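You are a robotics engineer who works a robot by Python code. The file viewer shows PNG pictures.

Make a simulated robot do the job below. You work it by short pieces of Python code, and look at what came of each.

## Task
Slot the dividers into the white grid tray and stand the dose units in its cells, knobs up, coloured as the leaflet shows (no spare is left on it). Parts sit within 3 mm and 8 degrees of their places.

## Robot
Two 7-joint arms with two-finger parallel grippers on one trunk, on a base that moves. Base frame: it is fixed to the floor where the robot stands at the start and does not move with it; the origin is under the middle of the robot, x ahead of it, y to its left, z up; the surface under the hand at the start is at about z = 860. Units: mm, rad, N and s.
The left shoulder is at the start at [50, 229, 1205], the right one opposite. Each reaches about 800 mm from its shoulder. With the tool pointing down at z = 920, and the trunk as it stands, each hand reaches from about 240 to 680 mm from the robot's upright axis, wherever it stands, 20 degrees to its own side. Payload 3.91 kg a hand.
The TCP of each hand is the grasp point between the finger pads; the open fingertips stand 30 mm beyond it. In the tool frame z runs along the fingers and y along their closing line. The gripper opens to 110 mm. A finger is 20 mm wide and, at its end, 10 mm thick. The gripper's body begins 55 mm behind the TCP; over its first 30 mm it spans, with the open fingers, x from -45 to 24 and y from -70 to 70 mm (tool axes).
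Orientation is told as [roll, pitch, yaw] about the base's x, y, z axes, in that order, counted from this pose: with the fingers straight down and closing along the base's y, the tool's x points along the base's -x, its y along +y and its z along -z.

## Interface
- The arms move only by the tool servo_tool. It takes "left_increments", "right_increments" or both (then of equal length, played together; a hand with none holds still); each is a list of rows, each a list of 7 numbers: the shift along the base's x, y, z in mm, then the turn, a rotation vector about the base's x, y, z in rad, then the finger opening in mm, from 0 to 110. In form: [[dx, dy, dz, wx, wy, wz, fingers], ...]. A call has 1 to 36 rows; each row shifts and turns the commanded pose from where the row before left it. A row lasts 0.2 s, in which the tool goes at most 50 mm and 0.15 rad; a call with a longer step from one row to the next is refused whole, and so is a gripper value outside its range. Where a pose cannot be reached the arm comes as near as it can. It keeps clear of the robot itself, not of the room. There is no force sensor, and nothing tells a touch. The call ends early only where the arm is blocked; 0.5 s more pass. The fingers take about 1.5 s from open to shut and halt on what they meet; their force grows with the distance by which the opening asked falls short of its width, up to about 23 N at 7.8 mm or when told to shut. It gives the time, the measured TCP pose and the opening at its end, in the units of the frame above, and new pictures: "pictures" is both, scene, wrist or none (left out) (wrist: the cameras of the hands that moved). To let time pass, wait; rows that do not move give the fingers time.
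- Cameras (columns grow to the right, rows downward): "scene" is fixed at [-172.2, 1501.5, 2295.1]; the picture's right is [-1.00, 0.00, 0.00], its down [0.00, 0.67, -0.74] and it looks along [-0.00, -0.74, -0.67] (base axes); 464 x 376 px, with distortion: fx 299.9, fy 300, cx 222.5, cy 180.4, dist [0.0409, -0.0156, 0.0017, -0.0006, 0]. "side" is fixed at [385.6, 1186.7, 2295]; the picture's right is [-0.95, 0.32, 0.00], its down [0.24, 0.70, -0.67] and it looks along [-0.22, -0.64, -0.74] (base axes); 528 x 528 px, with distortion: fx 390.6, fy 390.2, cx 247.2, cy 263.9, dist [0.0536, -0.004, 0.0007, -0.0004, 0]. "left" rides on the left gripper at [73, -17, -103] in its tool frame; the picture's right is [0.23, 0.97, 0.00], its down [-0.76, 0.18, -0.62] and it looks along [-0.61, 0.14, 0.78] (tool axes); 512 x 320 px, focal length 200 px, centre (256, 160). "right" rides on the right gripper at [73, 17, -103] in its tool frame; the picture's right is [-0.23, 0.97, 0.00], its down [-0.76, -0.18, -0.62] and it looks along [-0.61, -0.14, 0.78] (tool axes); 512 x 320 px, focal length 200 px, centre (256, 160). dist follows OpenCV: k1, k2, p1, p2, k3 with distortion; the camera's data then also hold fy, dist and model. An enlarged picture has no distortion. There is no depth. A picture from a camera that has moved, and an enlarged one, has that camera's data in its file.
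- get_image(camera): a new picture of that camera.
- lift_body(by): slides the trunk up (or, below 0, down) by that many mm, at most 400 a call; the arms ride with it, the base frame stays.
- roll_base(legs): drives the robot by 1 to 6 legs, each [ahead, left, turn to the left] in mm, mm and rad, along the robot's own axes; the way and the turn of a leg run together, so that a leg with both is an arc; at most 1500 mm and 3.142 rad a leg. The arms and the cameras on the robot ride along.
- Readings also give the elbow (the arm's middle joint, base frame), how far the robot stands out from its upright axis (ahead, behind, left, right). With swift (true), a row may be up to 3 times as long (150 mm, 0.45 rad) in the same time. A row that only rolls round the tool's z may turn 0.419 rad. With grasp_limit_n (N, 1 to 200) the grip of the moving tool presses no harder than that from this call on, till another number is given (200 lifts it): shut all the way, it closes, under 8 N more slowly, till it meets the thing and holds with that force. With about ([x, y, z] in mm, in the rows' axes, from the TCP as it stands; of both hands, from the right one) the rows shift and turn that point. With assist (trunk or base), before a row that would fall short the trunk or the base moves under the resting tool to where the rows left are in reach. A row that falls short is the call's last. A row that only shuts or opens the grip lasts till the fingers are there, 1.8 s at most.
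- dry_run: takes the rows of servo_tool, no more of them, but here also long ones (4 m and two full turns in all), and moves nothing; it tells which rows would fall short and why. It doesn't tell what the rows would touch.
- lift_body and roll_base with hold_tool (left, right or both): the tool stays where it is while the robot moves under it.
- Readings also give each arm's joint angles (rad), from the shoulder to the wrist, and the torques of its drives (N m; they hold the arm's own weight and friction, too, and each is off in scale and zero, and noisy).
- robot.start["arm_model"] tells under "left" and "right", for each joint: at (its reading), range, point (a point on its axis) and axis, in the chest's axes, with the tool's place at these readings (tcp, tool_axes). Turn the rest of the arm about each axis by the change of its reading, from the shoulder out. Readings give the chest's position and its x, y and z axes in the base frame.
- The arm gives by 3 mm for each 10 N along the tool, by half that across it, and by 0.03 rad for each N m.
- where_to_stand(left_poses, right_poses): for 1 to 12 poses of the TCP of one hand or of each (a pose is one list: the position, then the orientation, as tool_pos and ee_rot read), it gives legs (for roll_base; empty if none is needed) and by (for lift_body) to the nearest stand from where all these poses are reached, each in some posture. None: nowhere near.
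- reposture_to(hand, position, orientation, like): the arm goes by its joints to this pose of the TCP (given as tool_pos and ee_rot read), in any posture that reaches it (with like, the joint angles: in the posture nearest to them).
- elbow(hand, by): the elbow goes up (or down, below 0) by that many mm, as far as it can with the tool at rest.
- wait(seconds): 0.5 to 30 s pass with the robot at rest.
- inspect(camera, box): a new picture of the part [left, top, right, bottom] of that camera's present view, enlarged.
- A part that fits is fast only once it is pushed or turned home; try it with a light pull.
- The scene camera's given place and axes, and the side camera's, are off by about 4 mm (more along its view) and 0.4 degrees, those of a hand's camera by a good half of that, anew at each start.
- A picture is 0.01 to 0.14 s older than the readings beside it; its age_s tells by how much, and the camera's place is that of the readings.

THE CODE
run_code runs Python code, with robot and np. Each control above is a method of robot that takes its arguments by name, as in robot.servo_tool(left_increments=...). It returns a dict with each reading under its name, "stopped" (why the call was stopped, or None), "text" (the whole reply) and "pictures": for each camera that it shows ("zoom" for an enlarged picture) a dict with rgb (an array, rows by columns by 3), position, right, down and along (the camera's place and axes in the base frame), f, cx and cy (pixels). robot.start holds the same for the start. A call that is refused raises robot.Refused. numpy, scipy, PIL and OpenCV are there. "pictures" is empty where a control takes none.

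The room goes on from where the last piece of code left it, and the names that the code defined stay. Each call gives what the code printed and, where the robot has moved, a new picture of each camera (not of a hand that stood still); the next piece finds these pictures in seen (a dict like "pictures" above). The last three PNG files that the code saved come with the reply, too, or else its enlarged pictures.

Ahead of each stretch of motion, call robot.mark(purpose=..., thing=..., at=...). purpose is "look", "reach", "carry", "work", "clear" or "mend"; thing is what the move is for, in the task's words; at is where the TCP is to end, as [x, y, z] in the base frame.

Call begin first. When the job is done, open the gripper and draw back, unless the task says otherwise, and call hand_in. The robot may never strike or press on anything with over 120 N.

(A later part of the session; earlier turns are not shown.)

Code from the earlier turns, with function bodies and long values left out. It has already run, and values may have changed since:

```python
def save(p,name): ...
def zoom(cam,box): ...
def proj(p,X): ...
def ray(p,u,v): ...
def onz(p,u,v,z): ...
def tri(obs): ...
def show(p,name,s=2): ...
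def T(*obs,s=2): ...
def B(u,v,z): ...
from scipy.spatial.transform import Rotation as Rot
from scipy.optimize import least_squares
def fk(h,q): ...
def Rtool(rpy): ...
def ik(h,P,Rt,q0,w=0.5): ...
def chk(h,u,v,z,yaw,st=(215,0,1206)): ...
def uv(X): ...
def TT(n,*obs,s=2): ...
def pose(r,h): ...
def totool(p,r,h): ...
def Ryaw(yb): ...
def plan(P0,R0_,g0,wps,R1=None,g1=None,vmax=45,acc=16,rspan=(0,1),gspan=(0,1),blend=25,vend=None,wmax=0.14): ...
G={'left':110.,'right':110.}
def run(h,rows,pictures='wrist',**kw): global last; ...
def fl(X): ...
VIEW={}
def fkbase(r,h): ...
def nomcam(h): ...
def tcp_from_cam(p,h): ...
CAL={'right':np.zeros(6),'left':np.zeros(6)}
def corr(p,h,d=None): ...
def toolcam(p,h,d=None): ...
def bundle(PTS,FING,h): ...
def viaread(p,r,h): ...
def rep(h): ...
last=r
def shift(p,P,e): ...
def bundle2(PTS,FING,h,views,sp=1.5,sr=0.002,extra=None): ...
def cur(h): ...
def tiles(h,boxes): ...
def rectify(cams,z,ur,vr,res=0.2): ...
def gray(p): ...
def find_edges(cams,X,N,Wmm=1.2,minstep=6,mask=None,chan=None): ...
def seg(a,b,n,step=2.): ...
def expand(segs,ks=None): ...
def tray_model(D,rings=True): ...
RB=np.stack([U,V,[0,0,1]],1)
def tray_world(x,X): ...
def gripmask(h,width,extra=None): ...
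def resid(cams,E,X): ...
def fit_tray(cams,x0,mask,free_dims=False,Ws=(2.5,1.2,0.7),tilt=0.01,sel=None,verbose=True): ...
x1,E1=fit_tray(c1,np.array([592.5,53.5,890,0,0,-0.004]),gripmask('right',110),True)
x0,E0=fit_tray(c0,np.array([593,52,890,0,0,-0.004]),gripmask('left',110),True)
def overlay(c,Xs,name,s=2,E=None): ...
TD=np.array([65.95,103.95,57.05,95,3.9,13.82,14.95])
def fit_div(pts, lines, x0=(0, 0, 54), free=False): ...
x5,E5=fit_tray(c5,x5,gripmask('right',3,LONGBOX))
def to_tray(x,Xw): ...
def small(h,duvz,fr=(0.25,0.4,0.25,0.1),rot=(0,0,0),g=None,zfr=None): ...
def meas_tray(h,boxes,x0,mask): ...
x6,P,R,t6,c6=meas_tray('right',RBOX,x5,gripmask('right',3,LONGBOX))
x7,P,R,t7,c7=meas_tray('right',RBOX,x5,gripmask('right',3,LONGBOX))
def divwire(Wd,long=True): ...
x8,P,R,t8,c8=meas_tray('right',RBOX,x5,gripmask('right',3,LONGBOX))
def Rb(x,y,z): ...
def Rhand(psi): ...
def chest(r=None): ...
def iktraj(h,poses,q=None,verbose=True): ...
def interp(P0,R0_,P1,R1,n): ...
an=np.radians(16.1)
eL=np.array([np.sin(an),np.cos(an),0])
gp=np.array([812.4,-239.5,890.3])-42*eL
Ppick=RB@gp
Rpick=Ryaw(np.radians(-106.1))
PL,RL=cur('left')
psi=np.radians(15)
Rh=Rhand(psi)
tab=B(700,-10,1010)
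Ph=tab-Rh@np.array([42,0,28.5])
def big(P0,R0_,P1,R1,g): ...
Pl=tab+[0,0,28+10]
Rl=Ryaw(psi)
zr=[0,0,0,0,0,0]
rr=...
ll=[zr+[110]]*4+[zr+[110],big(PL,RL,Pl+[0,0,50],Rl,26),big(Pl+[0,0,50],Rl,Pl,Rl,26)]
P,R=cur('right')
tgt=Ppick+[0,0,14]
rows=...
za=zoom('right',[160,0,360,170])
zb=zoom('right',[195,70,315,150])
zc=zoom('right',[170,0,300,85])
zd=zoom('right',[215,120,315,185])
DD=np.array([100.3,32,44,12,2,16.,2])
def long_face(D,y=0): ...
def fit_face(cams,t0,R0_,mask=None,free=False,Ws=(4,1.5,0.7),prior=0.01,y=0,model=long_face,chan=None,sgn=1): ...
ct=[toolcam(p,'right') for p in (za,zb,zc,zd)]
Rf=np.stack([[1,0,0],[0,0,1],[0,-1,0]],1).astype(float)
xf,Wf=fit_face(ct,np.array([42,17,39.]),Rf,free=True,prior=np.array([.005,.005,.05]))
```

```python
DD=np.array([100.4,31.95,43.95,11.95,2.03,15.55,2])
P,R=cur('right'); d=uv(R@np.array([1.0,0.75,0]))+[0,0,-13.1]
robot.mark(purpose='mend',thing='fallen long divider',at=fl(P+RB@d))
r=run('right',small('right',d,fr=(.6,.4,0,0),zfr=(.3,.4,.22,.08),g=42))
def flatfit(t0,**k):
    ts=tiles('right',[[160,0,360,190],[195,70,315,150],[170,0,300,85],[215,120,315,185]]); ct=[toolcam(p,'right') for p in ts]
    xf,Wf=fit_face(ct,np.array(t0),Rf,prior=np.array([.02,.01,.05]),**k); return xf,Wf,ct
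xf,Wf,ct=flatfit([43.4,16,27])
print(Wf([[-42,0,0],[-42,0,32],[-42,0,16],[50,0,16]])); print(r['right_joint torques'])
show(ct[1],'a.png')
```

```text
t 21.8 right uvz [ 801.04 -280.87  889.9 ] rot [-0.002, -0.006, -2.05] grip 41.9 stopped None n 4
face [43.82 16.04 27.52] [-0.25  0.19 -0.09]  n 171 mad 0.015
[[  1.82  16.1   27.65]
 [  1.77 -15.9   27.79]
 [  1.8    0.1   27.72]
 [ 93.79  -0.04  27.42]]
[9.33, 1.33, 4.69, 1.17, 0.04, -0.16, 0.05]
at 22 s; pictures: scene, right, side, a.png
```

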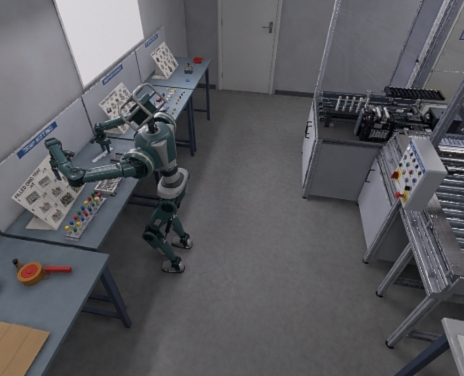

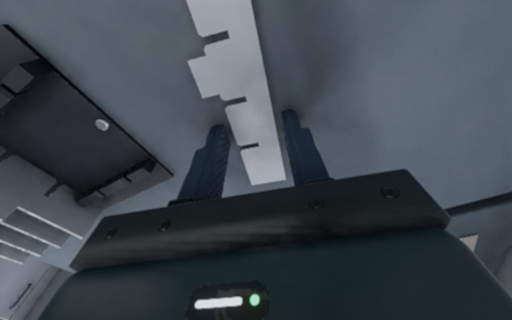

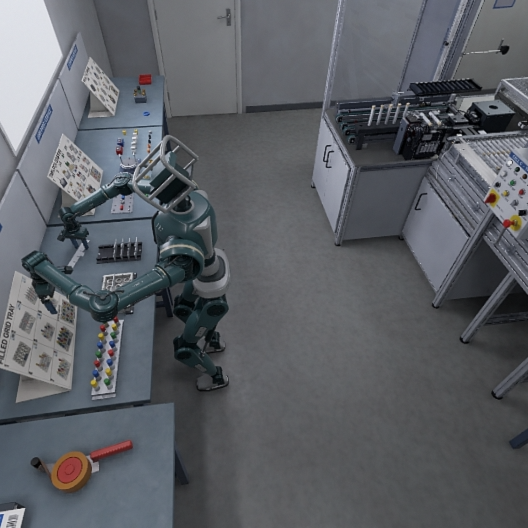

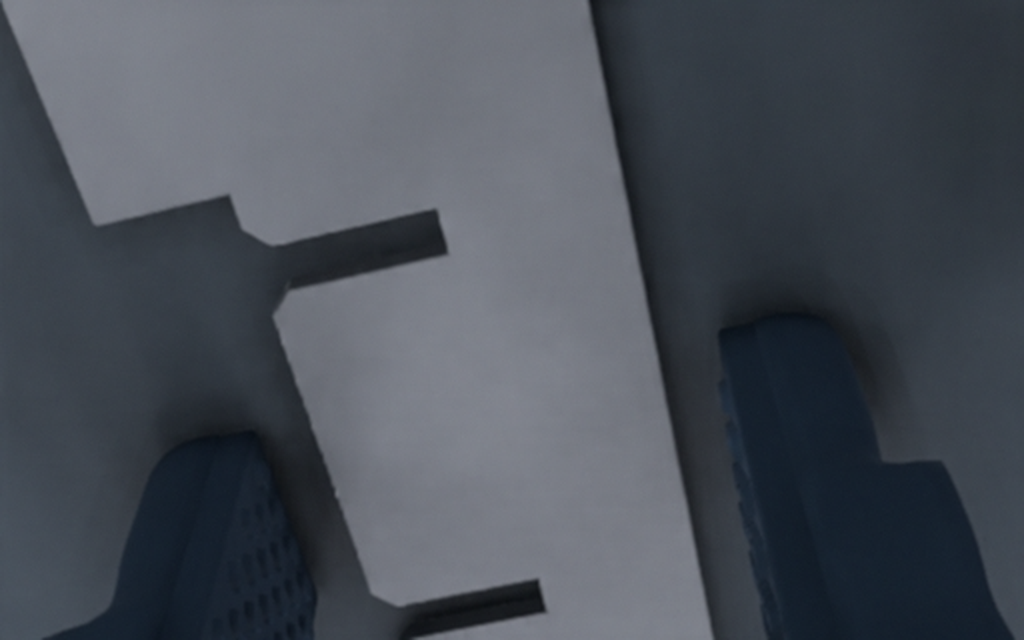

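```python
P,R=cur('right')
robot.mark(purpose='mend',thing='fallen long divider',at=fl(P+[0,0,-0.6]))
r=run('right',[[0,0,-0.6,0,0,0,37],[0,0,0,0,0,0,0]],grasp_limit_n=12)
xf,Wf,ct=flatfit([43.8,16,27.5])
print(Wf([[-42,0,0],[-42,0,32],[-42,0,16],[50,0,16]])); print(r['right_joint torques'])
show(ct[1],'a.png')
```

```text
t 23.0 right uvz [ 800.78 -280.61  889.8 ] rot [0.0, -0.004, -2.05] grip 31.3 stopped None n 2
face [43.61 15.93 27.55] [-0.11  0.1  -0.01]  n 157 mad 0.018
[[  1.61  15.94  27.62]
 [  1.61 -16.06  27.68]
 [  1.61  -0.06  27.65]
 [ 93.61  -0.07  27.49]]
[9.3, 1.58, 4.24, 1.15, 0.03, -0.03, -0.02]
at 23 s; pictures: scene, right, side, a.png
```

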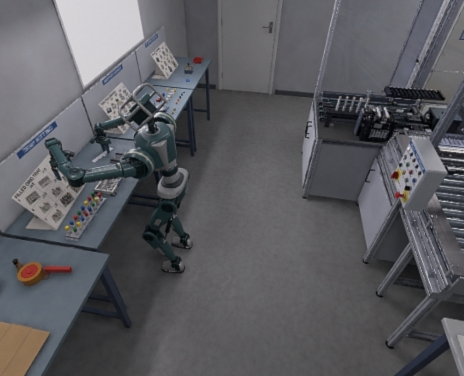

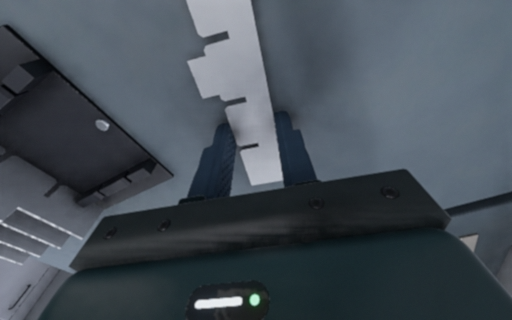

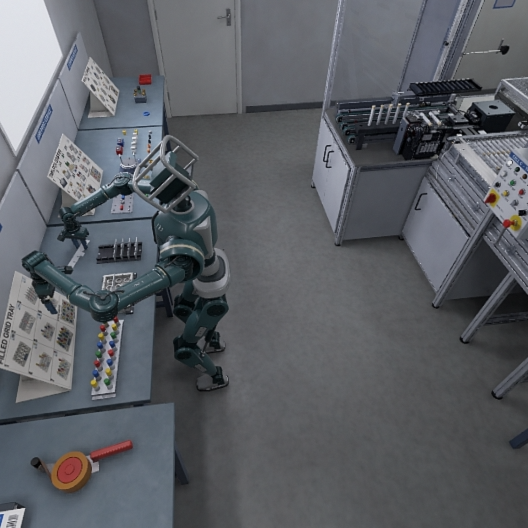

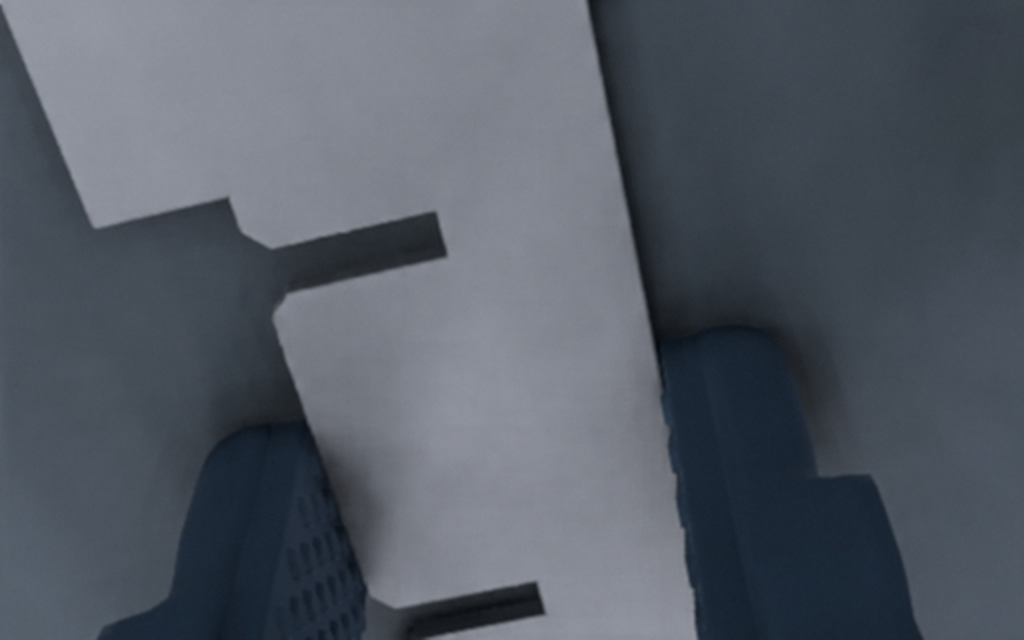

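```python
P,R=cur('right')
robot.mark(purpose='mend',thing='fallen long divider',at=fl(P+[0,0,14]))
r=run('right',small('right',(0,0,14),fr=(.15,.3,.35,.2)))
xf,Wf,ct=flatfit([43.6,16,27.5])
print(Wf([[-42,0,0],[-42,0,32],[-42,0,16],[50,0,16]])); print(r['right_joint torques'])
overlay(ct[0],[(Wf(long_face(xf[6:])[0]),(255,0,0))],'a.png')
```

```text
t 24.1 right uvz [ 800.06 -281.58  902.7 ] rot [0.0, -0.006, -2.05] grip 31.3 stopped None n 4
face [43.62 16.   27.41] [-0.03  0.19  0.03]  n 155 mad 0.023
[[  1.62  15.98  27.55]
 [  1.63 -16.02  27.57]
 [  1.62  -0.02  27.56]
 [ 93.62   0.02  27.25]]
[10.15, 1.53, 5.07, 0.75, 0.09, 0.11, -0.02]
at 24 s; pictures: scene, right, side, a.png
```

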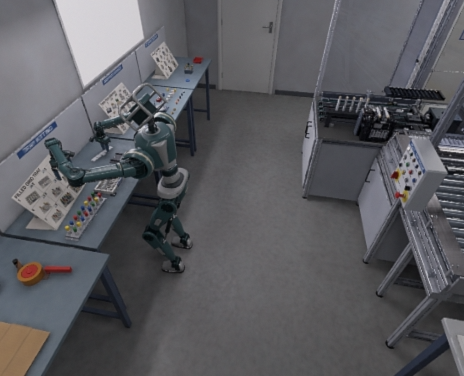

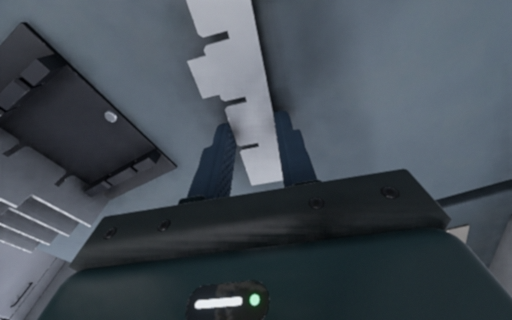

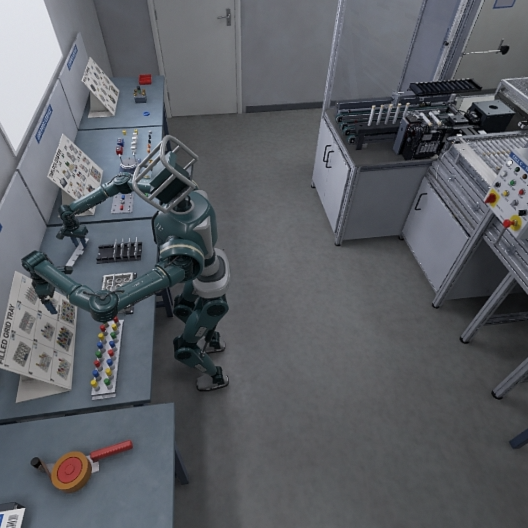

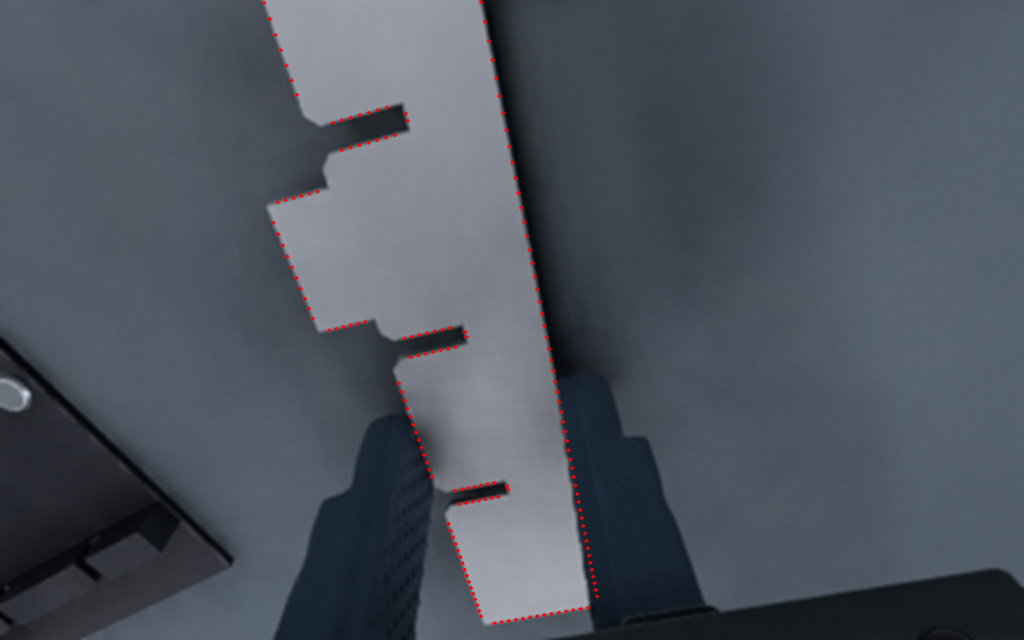

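```python
lf1=zoom('left',[110,85,210,175]); lf2=zoom('left',[295,120,395,210]); show(lf1,'a.png'); show(lf2,'b.png')
P,R=cur('right'); PL,RL=cur('left')
tab=B(700,-10,1010); Ph=tab-Rh@np.array([43.6,0,29.0])
rowsR=plan(P,R,0,[P+[0,0,105],Ph],Rh,0,vmax=25,acc=8,vend=6,rspan=(.12,1),blend=60,wmax=0.12)
Pl=tab+[0,0,28+30+22]
rowsL=plan(PL,RL,110,[Pl+B(0,40,15),Pl],Ryaw(psi),26,vmax=20,acc=6,vend=5,blend=30)
n=max(len(rowsR),len(rowsL)); print(len(rowsR),len(rowsL))
rowsR+=[[0,0,0,0,0,0,0]]*(n-len(rowsR)); rowsL=[[0,0,0,0,0,0,110]]*(n-len(rowsL))+rowsL
def play(P,R,rows):
    out=[]
    for w in rows: P=P+np.array(w[:3]); R=Rot.from_rotvec(w[3:6]).as_matrix()@R; out.append((P,R))
    return out
body=np.array([[x,y,z] for x in(-45,24) for y in(-70,70) for z in(-55,-100)]+[[x,y,-103] for x in(55,100) for y in(-5,40)]+[[144,16,29],[-57,16,29],[144,-16,29],[-57,-16,29]])
print([round((body@R_.T+P_)[:,2].min()) for P_,R_ in play(P,R,rowsR)])
print(robot.dry_run(left_increments=rowsL,right_increments=rowsR)['text'])
```

```text
21 16
[878, 888, 905, 924, 940, 954, 962, 965, 965, 965, 965, 966, 968, 966, 959, 953, 948, 944, 942, 940, 940]
every row is in reach
at 24 s; pictures: scene, side, a.png, b.png
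```

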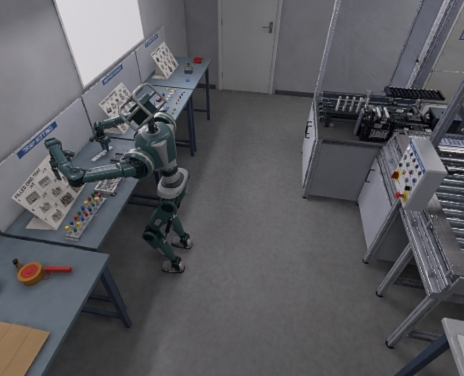

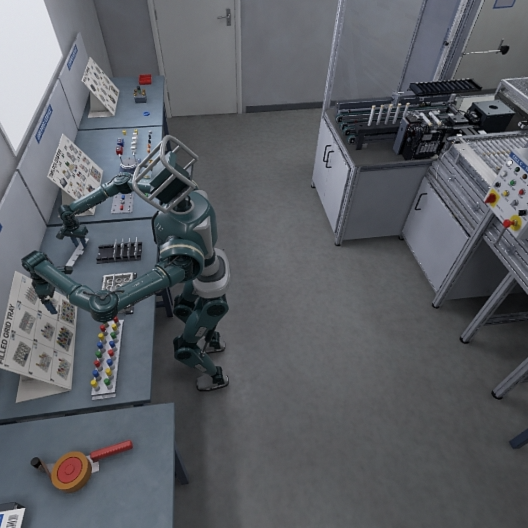

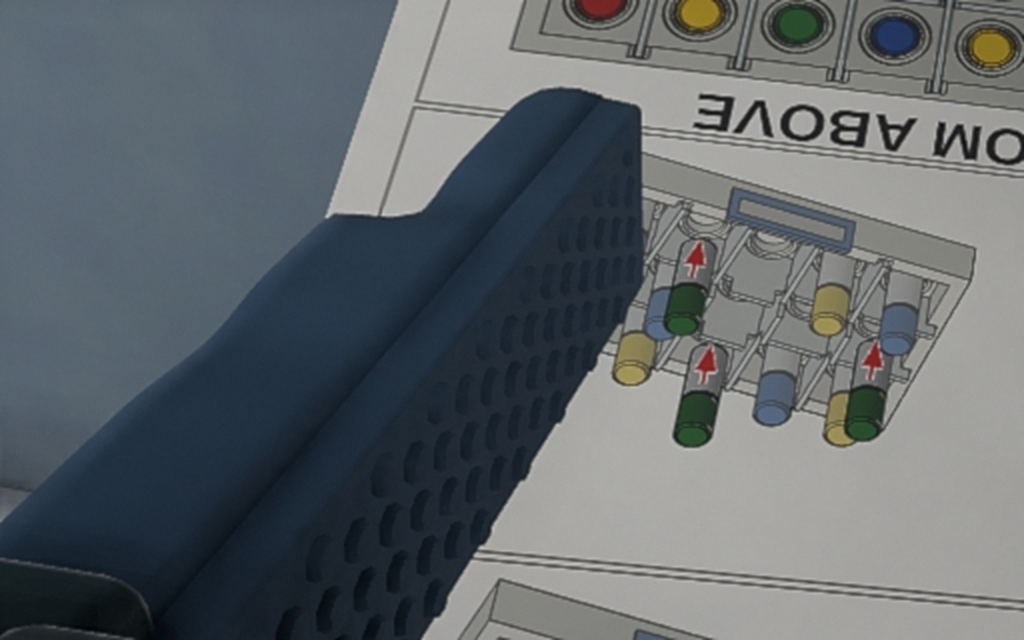

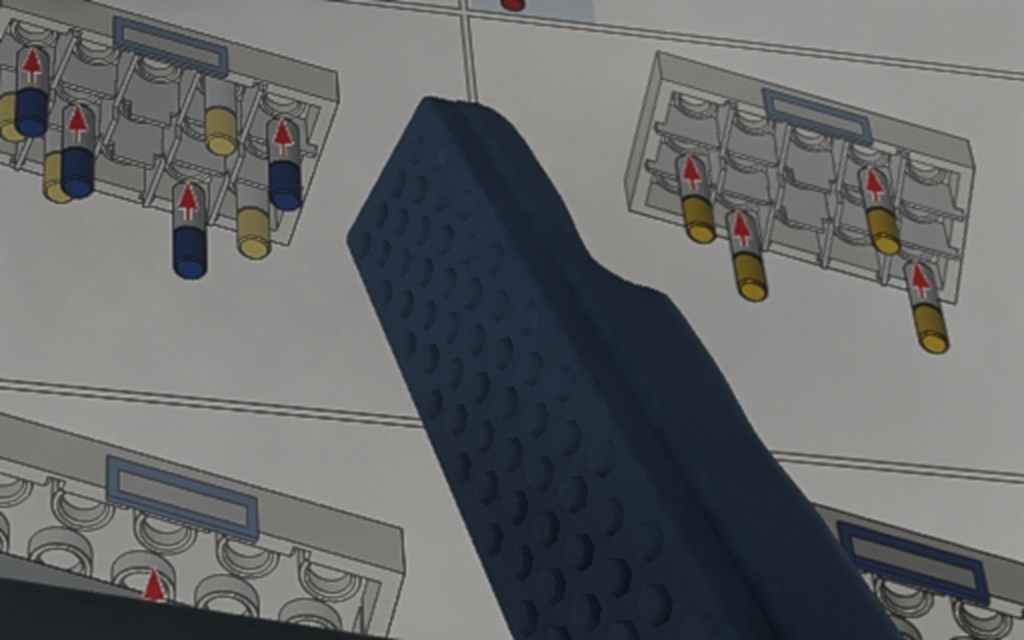

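```python
def cloud(w,sg):
    pts=[[x,y,z] for x in np.linspace(-45,24,5) for y in np.linspace(-70,70,8) for z in(-55,-75,-100)]
    pts+=[[x,s*(w/2+t),z] for x in(-10,10) for s in(1,-1) for t in(0,15) for z in np.linspace(-55,30,6)]
    pts+=[[x,sg*y,z] for x in(55,100) for y in(-5,40) for z in(-85,-125)]+[[x,y,z] for x in(-45,45) for y in(-45,45) for z in(-130,-170,-210)]
    return np.array(pts,float)
from scipy.spatial.distance import cdist
ds=[cdist(cloud(32,1)@Ra.T+Pa,cloud(w[6],-1)@Rb_.T+Pb).min() for (Pa,Ra),(Pb,Rb_),w in zip(play(P,R,rowsR),play(PL,RL,rowsL),rowsL)]
print(np.round(ds)); assert min(ds)>30
robot.mark(purpose='mend',thing='fallen long divider',at=fl(Ph))
r=robot.servo_tool(left_increments=rowsL,right_increments=rowsR,pictures='wrist'); last=r; G['left']=26
print(r['time_s'],r['stopped'],r['right_grip_width'],r['left_grip_width'],r['right_joint angles']); rep('right'); rep('left')
xf,Wf,ct=flatfit([43.6,16,27.5]); overlay(ct[0],[(Wf(long_face(xf[6:])[0]),(255,0,0))],'a.png')
la=zoom('left',[170,0,350,150]); show(la,'b.png')
lb=zoom('left',[200,95,300,160]); show(lb,'c.png')
```

```text
[354. 353. 352. 358. 365. 364. 350. 330. 307. 285. 250. 216. 183. 150. 119.  89.  61.  42.  35.  32.  30.]
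29.0 None 31.3 26.1 [0.909, 0.649, -1.175, 1.408, -0.449, 1.154, -0.127]
  cam-tcp uvz [ 667.11  -49.56 1009.41] rpy(bench,deg) [ -90.     -0.09 -165.03]
  cam-tcp uvz [ 700.85  -10.9  1089.15] rpy(bench,deg) [ 0.12  0.03 14.9 ]
face [43.42 15.64 28.14] [-0.03 -0.08  0.13]  n 156 mad 0.07
at 29 s; pictures: scene, right, left, side, a.png, b.png, c.png
```

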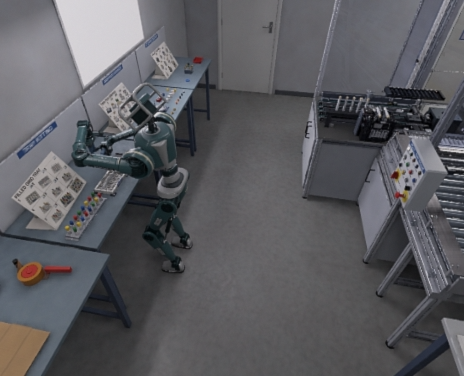

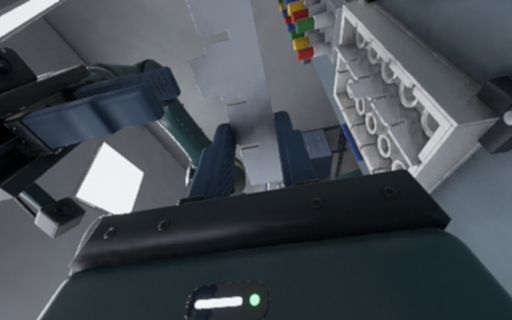

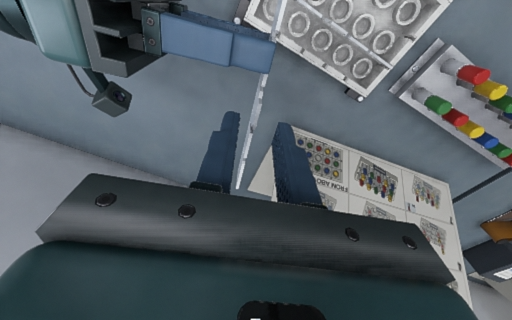

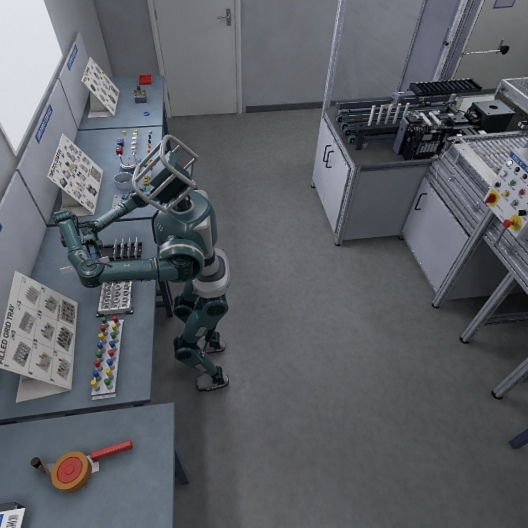

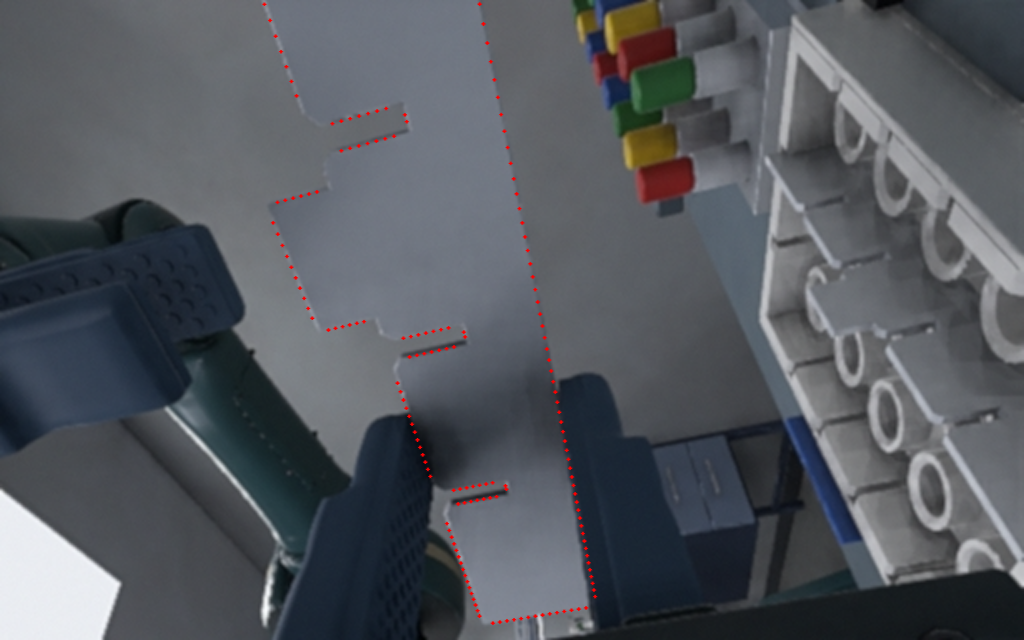

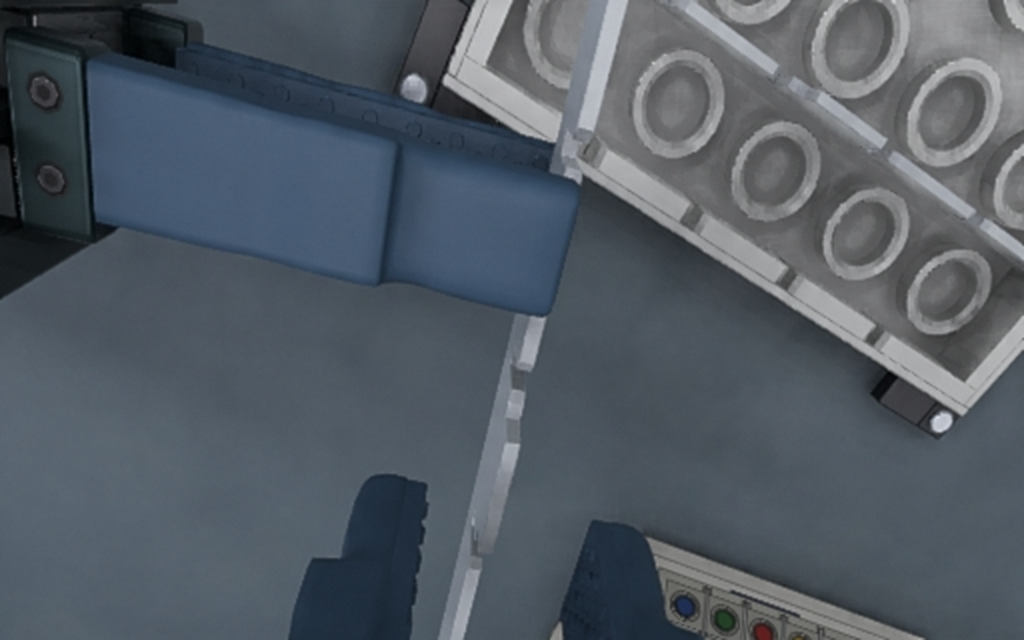

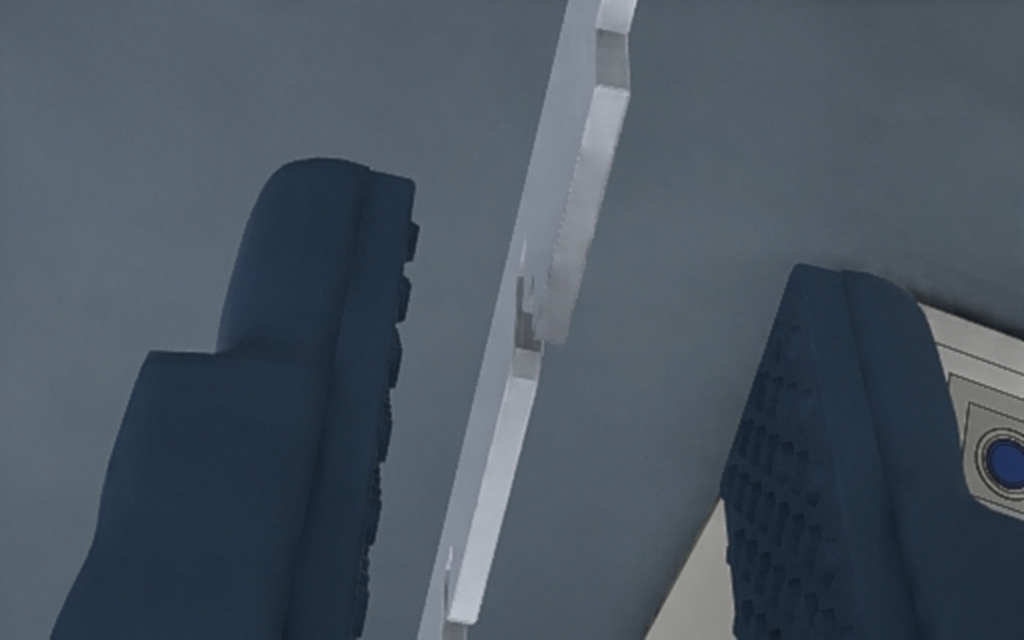

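```python
stH=r
lt=tiles('left',[[235,0,335,63],[300,0,400,63],[300,45,400,108],[360,0,460,63]])
TRAY=np.r_[592.9,53.7,889.3,0,0,np.radians(-0.25)]
LF=[(lf1,640,107,1,-1,110.3),(lf1,643,283,-1,-1,110.3),(lf2,426,98,1,1,110.3),(lf2,347,238,-1,1,110.3),(lb,414,179,1,-1,26.1),(lb,798,264,1,1,26.1),(lb,721,494,-1,1,26.1)]
def rot_meas(h,ts,x):
    # rotation (tool axes) that makes the fitted tray level and at its known yaw
    P,R=tcp_from_cam(ts[0],h); e=Rot.from_matrix(Rot.from_rotvec(TRAY[3:6]).as_matrix()@Rot.from_rotvec(x[3:6]).as_matrix().T).as_rotvec()
    return CAL[h][3:]+R.T@RB@e
xa,_=fit_tray([corr(p,'left') for p in VIEW['l0']['z']],x0,gripmask('left',110),tilt=0.05)
xb,_=fit_tray([corr(p,'left') for p in lt],np.r_[592,53,891,0,0,-.004],None,Ws=(3,2,1.2,.7),tilt=0.05)
LROT=[rot_meas('left',VIEW['l0']['z'],xa),rot_meas('left',lt,xb)]; print(np.array(LROT)*1000)
def cal_fing(h,FP,rots):
    def f(d):
        res=[d[:3]/2.5]+[(d[3:]-w)/0.0015 for w in rots]
        for p,u,v,sx,sy,w in FP: res.append((proj(toolcam(p,h,d),[sx*9.47,sy*(w/2+0.96),30.04])[0]*2-[u,v])/2)
        return np.concatenate(res)
    s=least_squares(f,np.zeros(6),x_scale=[1,1,1,.01,.01,.01]); print(s.x[:3],s.x[3:]*1000,s.fun); return s.x
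CAL['left']=cal_fing('left',LF,LROT)
xb,_=fit_tray([corr(p,'left') for p in lt],xb,None,tilt=0.05)
xa,_=fit_tray([corr(p,'left') for p in VIEW['l0']['z']],x0,gripmask('left',110),tilt=0.05)
overlay(corr(la,'left'),[(tray_world(xb,tray_model(TD)[0])[0],(255,0,0))],'a.png')
ca=toolcam(lb,'left'); cb=toolcam(la,'left')
pts=[(ca,(595,85),(12,-1.5,44)),(ca,(629,92),(12,1.5,44)),(ca,(536,339),(-12,-1.5,44)),(ca,(565,344),(-12,1.5,44)),(ca,(598,28),(12,-1.5,32)),(ca,(630,34),(12,1.5,32)),
 (ca,(509,376),(-23,-1.5,32)),(ca,(537,380),(-23,1.5,32)),(ca,(451,619),(-53,-1.5,32)),(ca,(476,624),(-53,1.5,32))]
lines=[(ca,(566,0),(0,-1.5,0),(60,-1.5,0)),(ca,(418,640),(0,-1.5,0),(60,-1.5,0))]
xd,Wd=fit_div(pts,lines,x0=(0,0,95))
overlay(cb,[(divwire(Wd),(255,0,0))],'b.png')
PR,RR=tcp_from_cam(ct[0] if False else zoom('right',[0,0,512,320]),'right'); PL,RL=tcp_from_cam(lb,'left')
print('via right',(np.array([[43.6,16,29.0],[143.6,16,29],[-56.4,16,29]])@RR.T+PR-PL)@RL)
print(Wd([[0,0,0],[100,0,0],[-100,0,0]]))
```

```text
tray [591.06  52.88 892.78] [ 0.07  0.16 -0.33]  n 498 mad 0.075
tray [592.04  53.25 894.45] [-0.05  0.08 -0.13]  n 383 mad 0.08
[[ 1.71 -2.48 -1.42]
 [-0.47 -1.64  2.02]]
[-0.98 -0.13  4.82] [ 1.53 -1.61 -1.26] [-0.39 -0.05  1.93 -0.12  0.58  0.11  1.33  0.02 -2.19 -0.81  1.39 -1.31  1.15  0.39 -0.03  1.01  0.5   0.55  3.2  -1.2   1.58  1.37 -7.7 ]
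tray [593.47  53.02 889.43] [-0.09 -0.03 -0.06]  n 383 mad 0.074
tray [592.96  52.81 888.6 ] [ 0.    0.05 -0.26]  n 497 mad 0.076
div [-1.78  0.59 96.88] [ 0.23 -0.54 -0.08] sd [0.41 0.1  0.81 0.23 0.33 0.12]
[ 0.81 -1.88 -0.53  1.32 -1.71  3.55 -0.66 -3.84  0.63  0.51  2.37 -3.7  -0.61 -1.51  1.13 -0.08 -0.37  2.49  1.71 -1.39 -1.47  1.63 -1.42  1.57
 -0.48]
via right [[  -0.35    0.43   97.04]
 [-100.36    0.56   97.15]
 [  99.65    0.3    96.94]]
[[  -2.08    0.46   96.87]
 [  97.91    0.33   97.81]
 [-102.08    0.6    95.94]]
at 29 s; pictures: a.png, b.png
```

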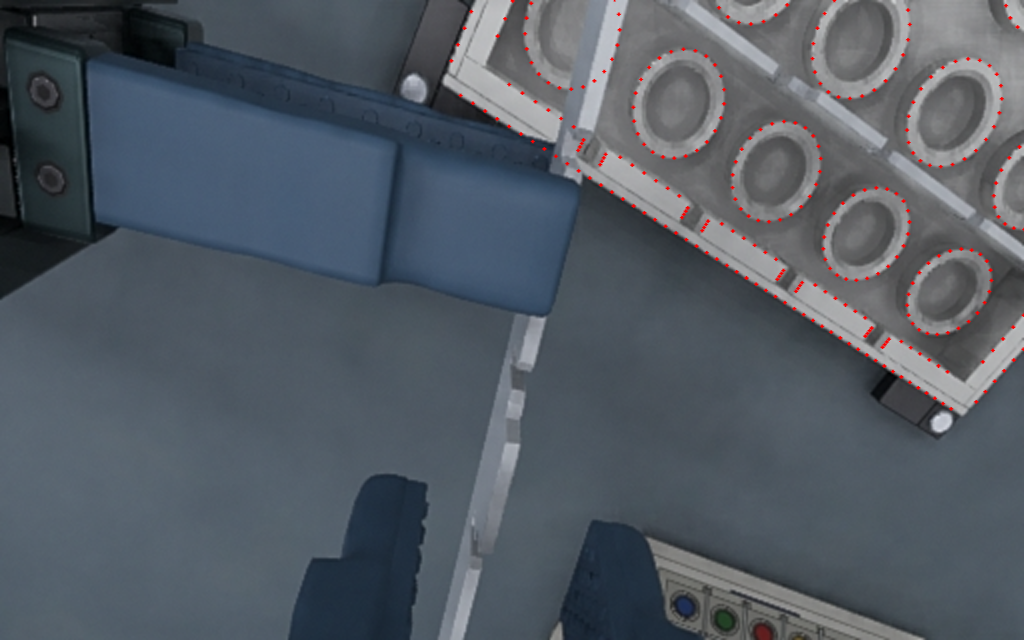

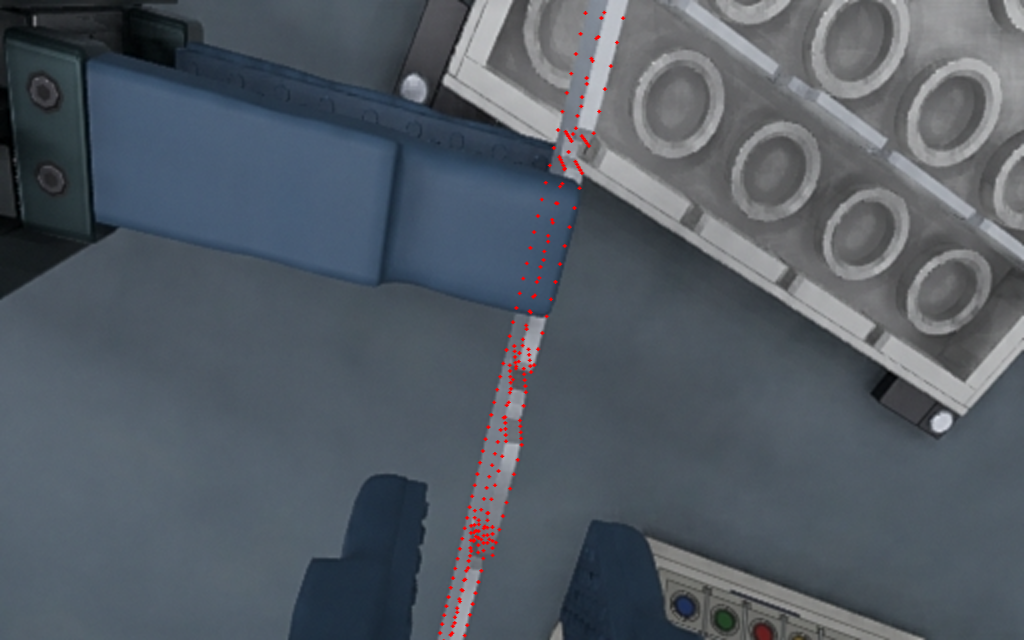

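```python
CAL['left']=cal_fing('left',LF[:-1],LROT)
PL,RL=cur('left'); d=uv(RL@np.array([-1.0,0.45,0]))+[0,0,-42.5]
rows=small('left',d,fr=(.4,.4,.2,0,0,0),zfr=(.12,.22,.26,.22,.12,.06),g=20)
print(robot.dry_run(left_increments=rows)['text'])
robot.mark(purpose='mend',thing='fallen long divider',at=fl(PL+RB@d))
r=run('left',rows)
lb=zoom('left',[205,85,305,150]); show(lb,'a.png')
la=zoom('left',[230,0,350,100]); show(la,'b.png')
```

```text
[-0.98 -0.16  4.44] [ 1.19 -2.02 -0.67] [-0.39 -0.06  1.78 -0.35  0.31  0.5   1.1  -0.25 -1.79 -0.06  0.39 -0.55  0.05  0.08 -1.52  0.83 -1.02  0.96  1.54 -1.16 -0.26]
every row is in reach
t 30.7 left uvz [ 701.8    -8.76 1045.8 ] rot [0.005, 0.0, 0.056] grip 20.3 stopped None n 6
at 31 s; pictures: scene, left, side, a.png, b.png
```

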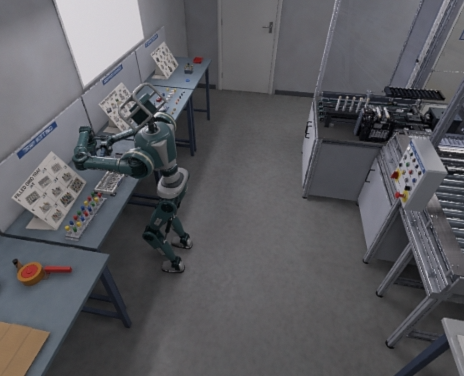

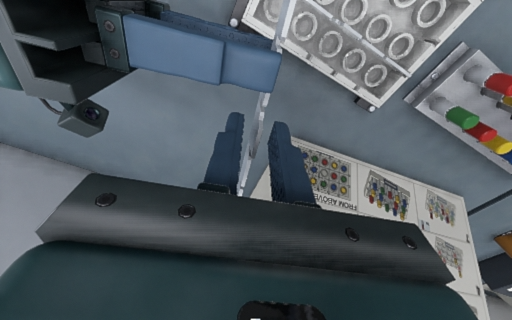

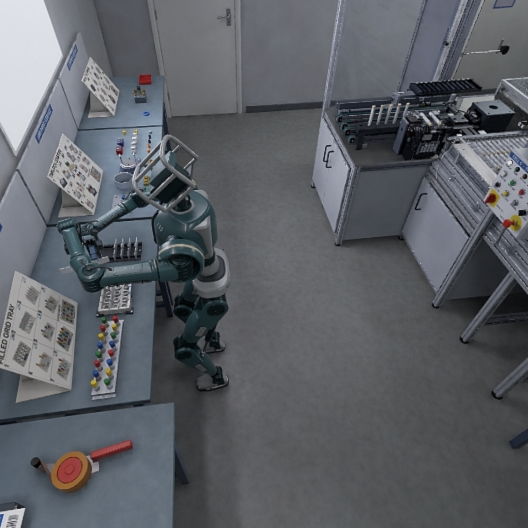

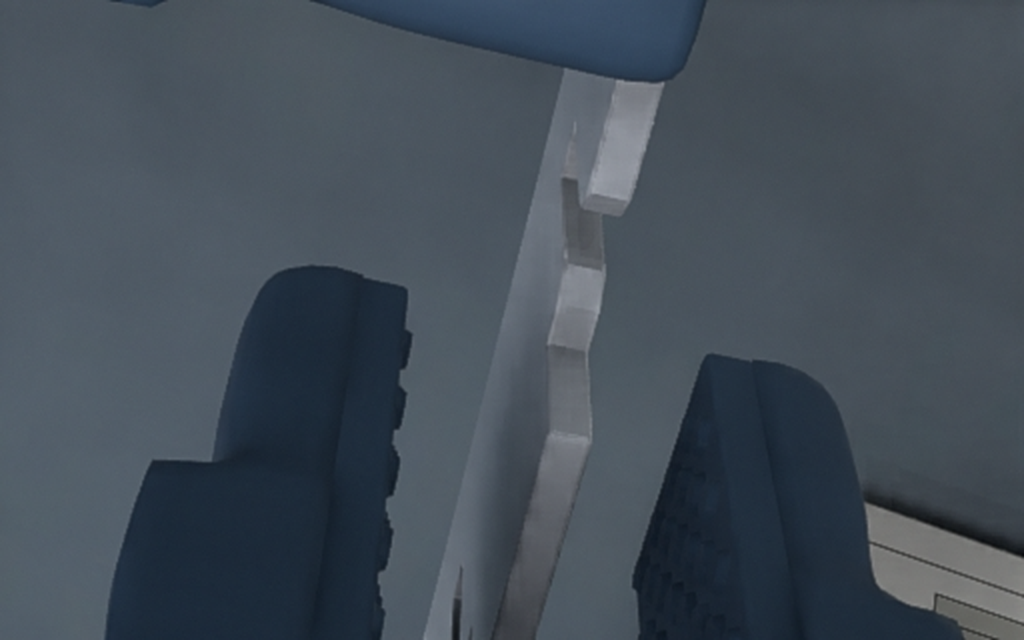

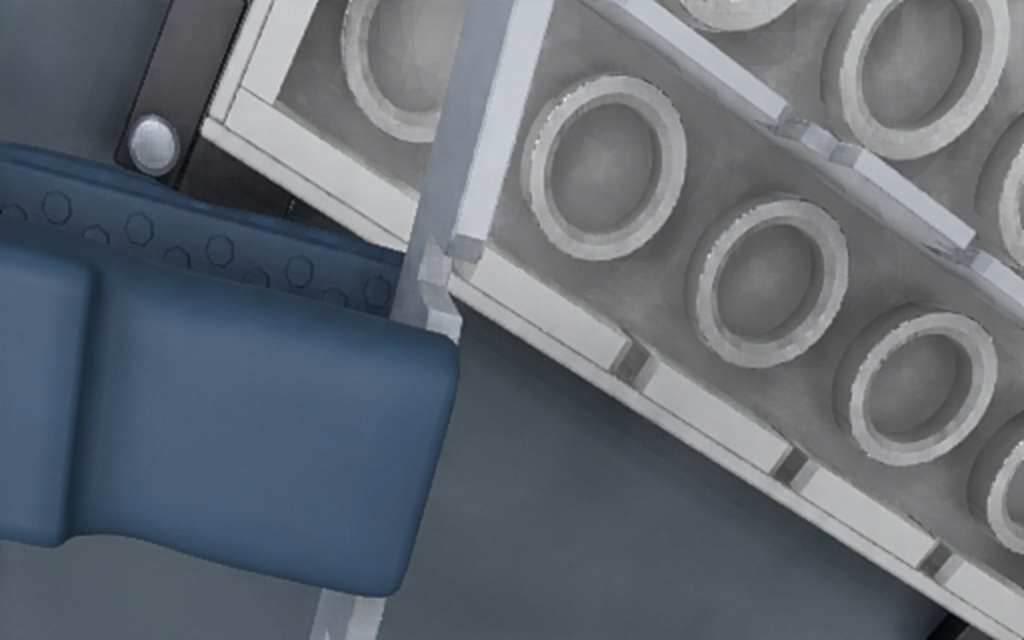

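```python
ca=toolcam(lb,'left'); cb=toolcam(la,'left')
pts=[]
for c,a,b,x,h in [(ca,(588,194),(630,202),23,32),(ca,(583,208),(623,215),21,30),(ca,(566,262),(603,269),17,30),(ca,(556,306),(597,314),15,32),(ca,(548,345),(587,351),12,32),(ca,(549,432),(591,440),12,44),(cb,(456,234),(486,240),61,32),(cb,(451,257),(480,263),59,30)]:
    pts+=[(c,a,(x,-1.5,h)),(c,b,(x,1.5,h))]
lines=[(ca,(563,68),(0,-1.5,0),(60,-1.5,0)),(ca,(423,640),(0,-1.5,0),(60,-1.5,0)),(cb,(467,0),(0,-1.5,0),(60,-1.5,0))]
xd,Wd=fit_div(pts,lines,x0=(0,0,54)); print(Wd([[0,0,35],[43,0,16]]))
```

```text
div [-0.3  -0.1  53.95] [0.11 0.02 0.13] sd [0.09 0.06 0.23 0.16 0.39 0.1 ]
[ 0.39  0.07  0.89 -1.25 -2.27  1.82 -0.09 -4.65 -0.47 -0.51  2.44 -2.42  0.75  3.95  3.3   0.82 -2.96  3.32 -1.52 -1.84 -2.32  2.1   0.86 -0.96
  0.23  3.22  1.8  -1.87 -2.4   3.49  1.52 -6.6  -1.41 -1.12  2.15  1.21 -2.25  2.56]
[[-0.3  -0.09 18.95]
 [42.7  -0.04 37.94]]
at 31 s; pictures: none, as the robot has not moved
```

```python
PL,RL=cur('left')
robot.mark(purpose='mend',thing='fallen long divider',at=fl(PL))
r=run('left',[[0,0,0,0,0,0,0]],pictures='none')
assert 1.5<r['left_grip_width']<4
r=run('right',[[0,0,0,0,0,0,46]],pictures='none',grasp_limit_n=200)
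lb=zoom('left',[205,85,305,150]); show(lb,'a.png')
la=zoom('left',[230,0,350,100]); show(la,'b.png')
PL,RL=cur('left'); P,R=cur('right')
# next poses
S1=B(521.6,-221,912)
Rs=Ryaw(np.radians(-90.1))
```

```text
t 31.2 left uvz [ 701.78   -8.67 1045.6 ] rot [0.005, 0.0, 0.056] grip 2.4 stopped None n 1
t 31.8 right uvz [ 667.86  -49.32 1010.1 ] rot [-1.571, -0.001, -3.08] grip 46.5 stopped None n 1
at 32 s; pictures: scene, right, left, side, a.png, b.png
```

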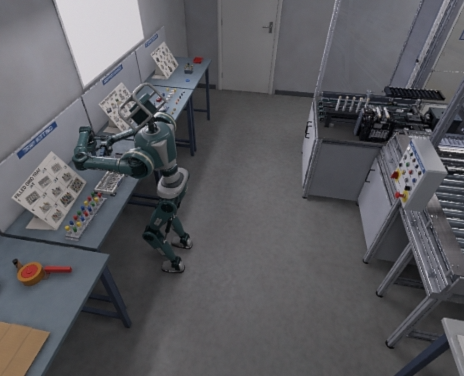

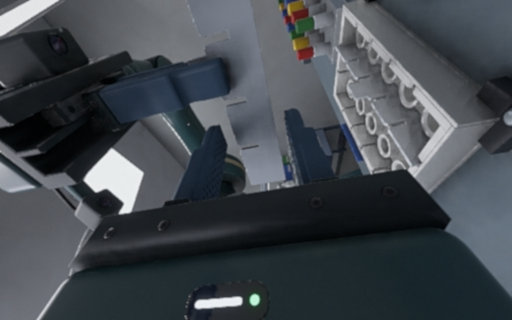

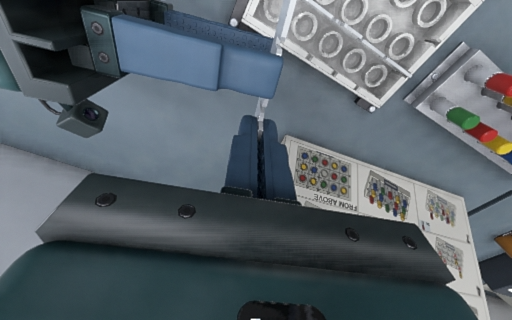

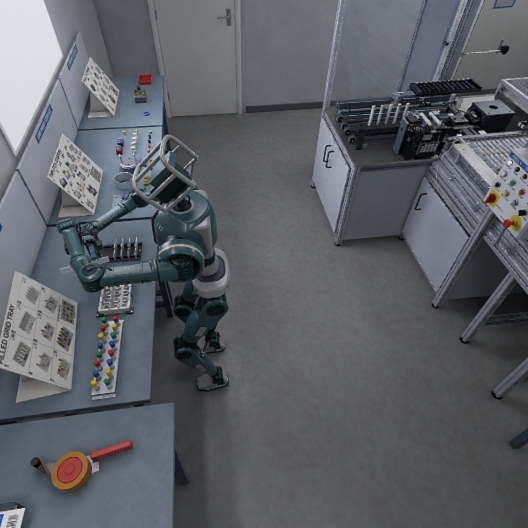

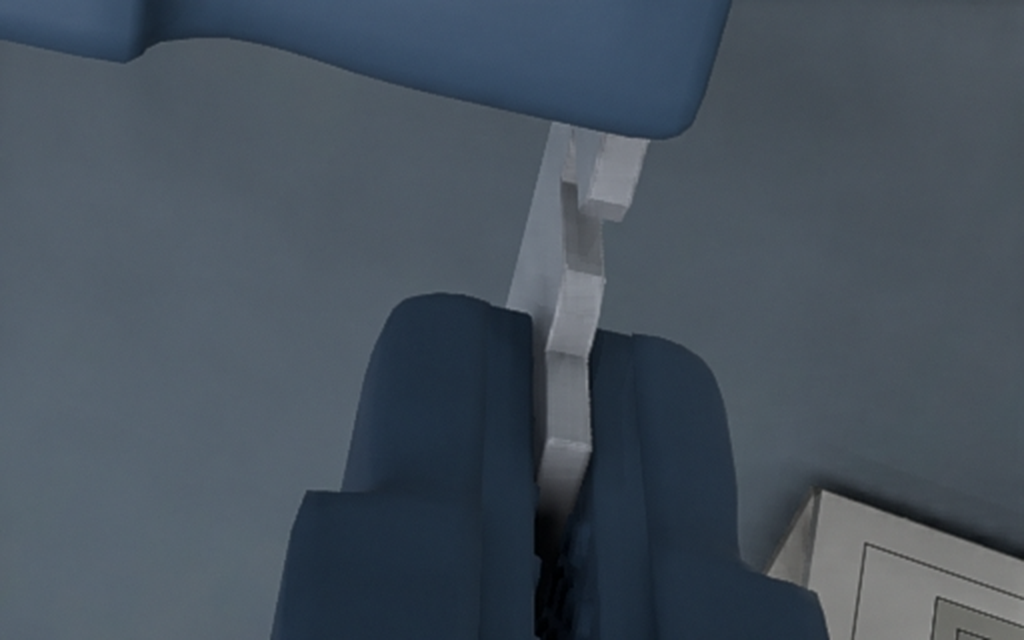

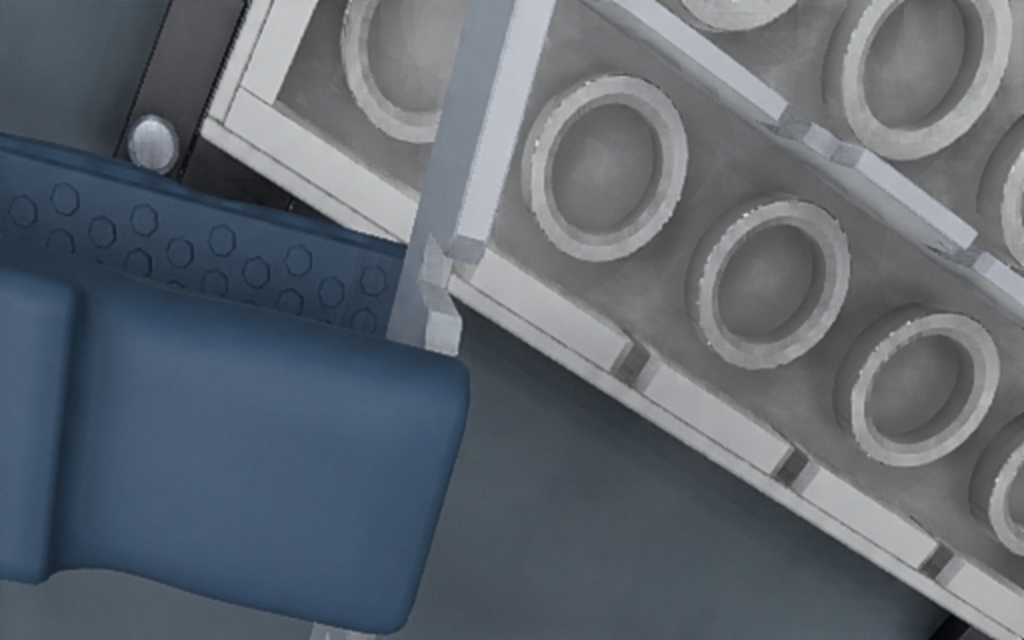

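```python
def run2(rowsL,rowsR,delayL=0,delayR=0,go=True,wl=26,wr=26,**kw):
    global last
    rowsL=[[0,0,0,0,0,0,G['left']]]*delayL+rowsL; rowsR=[[0,0,0,0,0,0,G['right']]]*delayR+rowsR
    n=max(len(rowsL),len(rowsR)); rowsL=rowsL+[[0,0,0,0,0,0,rowsL[-1][6]]]*(n-len(rowsL)); rowsR=rowsR+[[0,0,0,0,0,0,rowsR[-1][6]]]*(n-len(rowsR))
    PL,RL=cur('left');P,R=cur('right')
    ds=[cdist(cloud(a[6],1)@Ra.T+Pa,cloud(w[6],-1)@Rb_.T+Pb).min() for (Pa,Ra),(Pb,Rb_),w,a in zip(play(P,R,rowsR),play(PL,RL,rowsL),rowsL,rowsR)]
    print('n',n,'gap',np.round(ds).astype(int).tolist())
    t=robot.dry_run(left_increments=rowsL,right_increments=rowsR)['text']; print(t)
    if not go: return
    assert 'every row is in reach' in t
    r=robot.servo_tool(left_increments=rowsL,right_increments=rowsR,pictures='none',**kw); last=r; G['left']=rowsL[-1][6]; G['right']=rowsR[-1][6]
    print('t',r['time_s'],'stopped',r['stopped'],'grips L R',r['left_grip_width'],r['right_grip_width']); return r
S4=B(623,-221,957); Rs=Ryaw(np.radians(-90.2))
rowsR=plan(P,R,46,[P-R[:,2]*70,S4+B(0,-10,50),S4],Rs,22,vmax=30,acc=10,vend=7,rspan=(.15,.9),blend=[30,30])
print([round((body[:12]@R_.T+P_)[:,2].min()) for P_,R_ in play(P,R,rowsR)])
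tl=B(573.9,53.8,952); RtL=Ryaw(np.radians(89.75))
rowsL=plan(PL,RL,0,[tl+[0,0,55],tl],RtL,0,vmax=30,acc=8,vend=6,rspan=(.05,.8),blend=40)
run2(rowsL,rowsR,delayL=4,go=False)
```

```text
[939, 939, 939, 939, 942, 946, 951, 958, 966, 975, 984, 995, 1006, 1017, 1028, 1036, 1038, 1036, 1027, 1019, 1014, 1012]
n 22 gap [24, 24, 25, 31, 41, 53, 62, 71, 85, 102, 97, 97, 104, 116, 108, 99, 92, 83, 79, 77, 75, 75]
every row is in reach
at 32 s; pictures: scene, side
```

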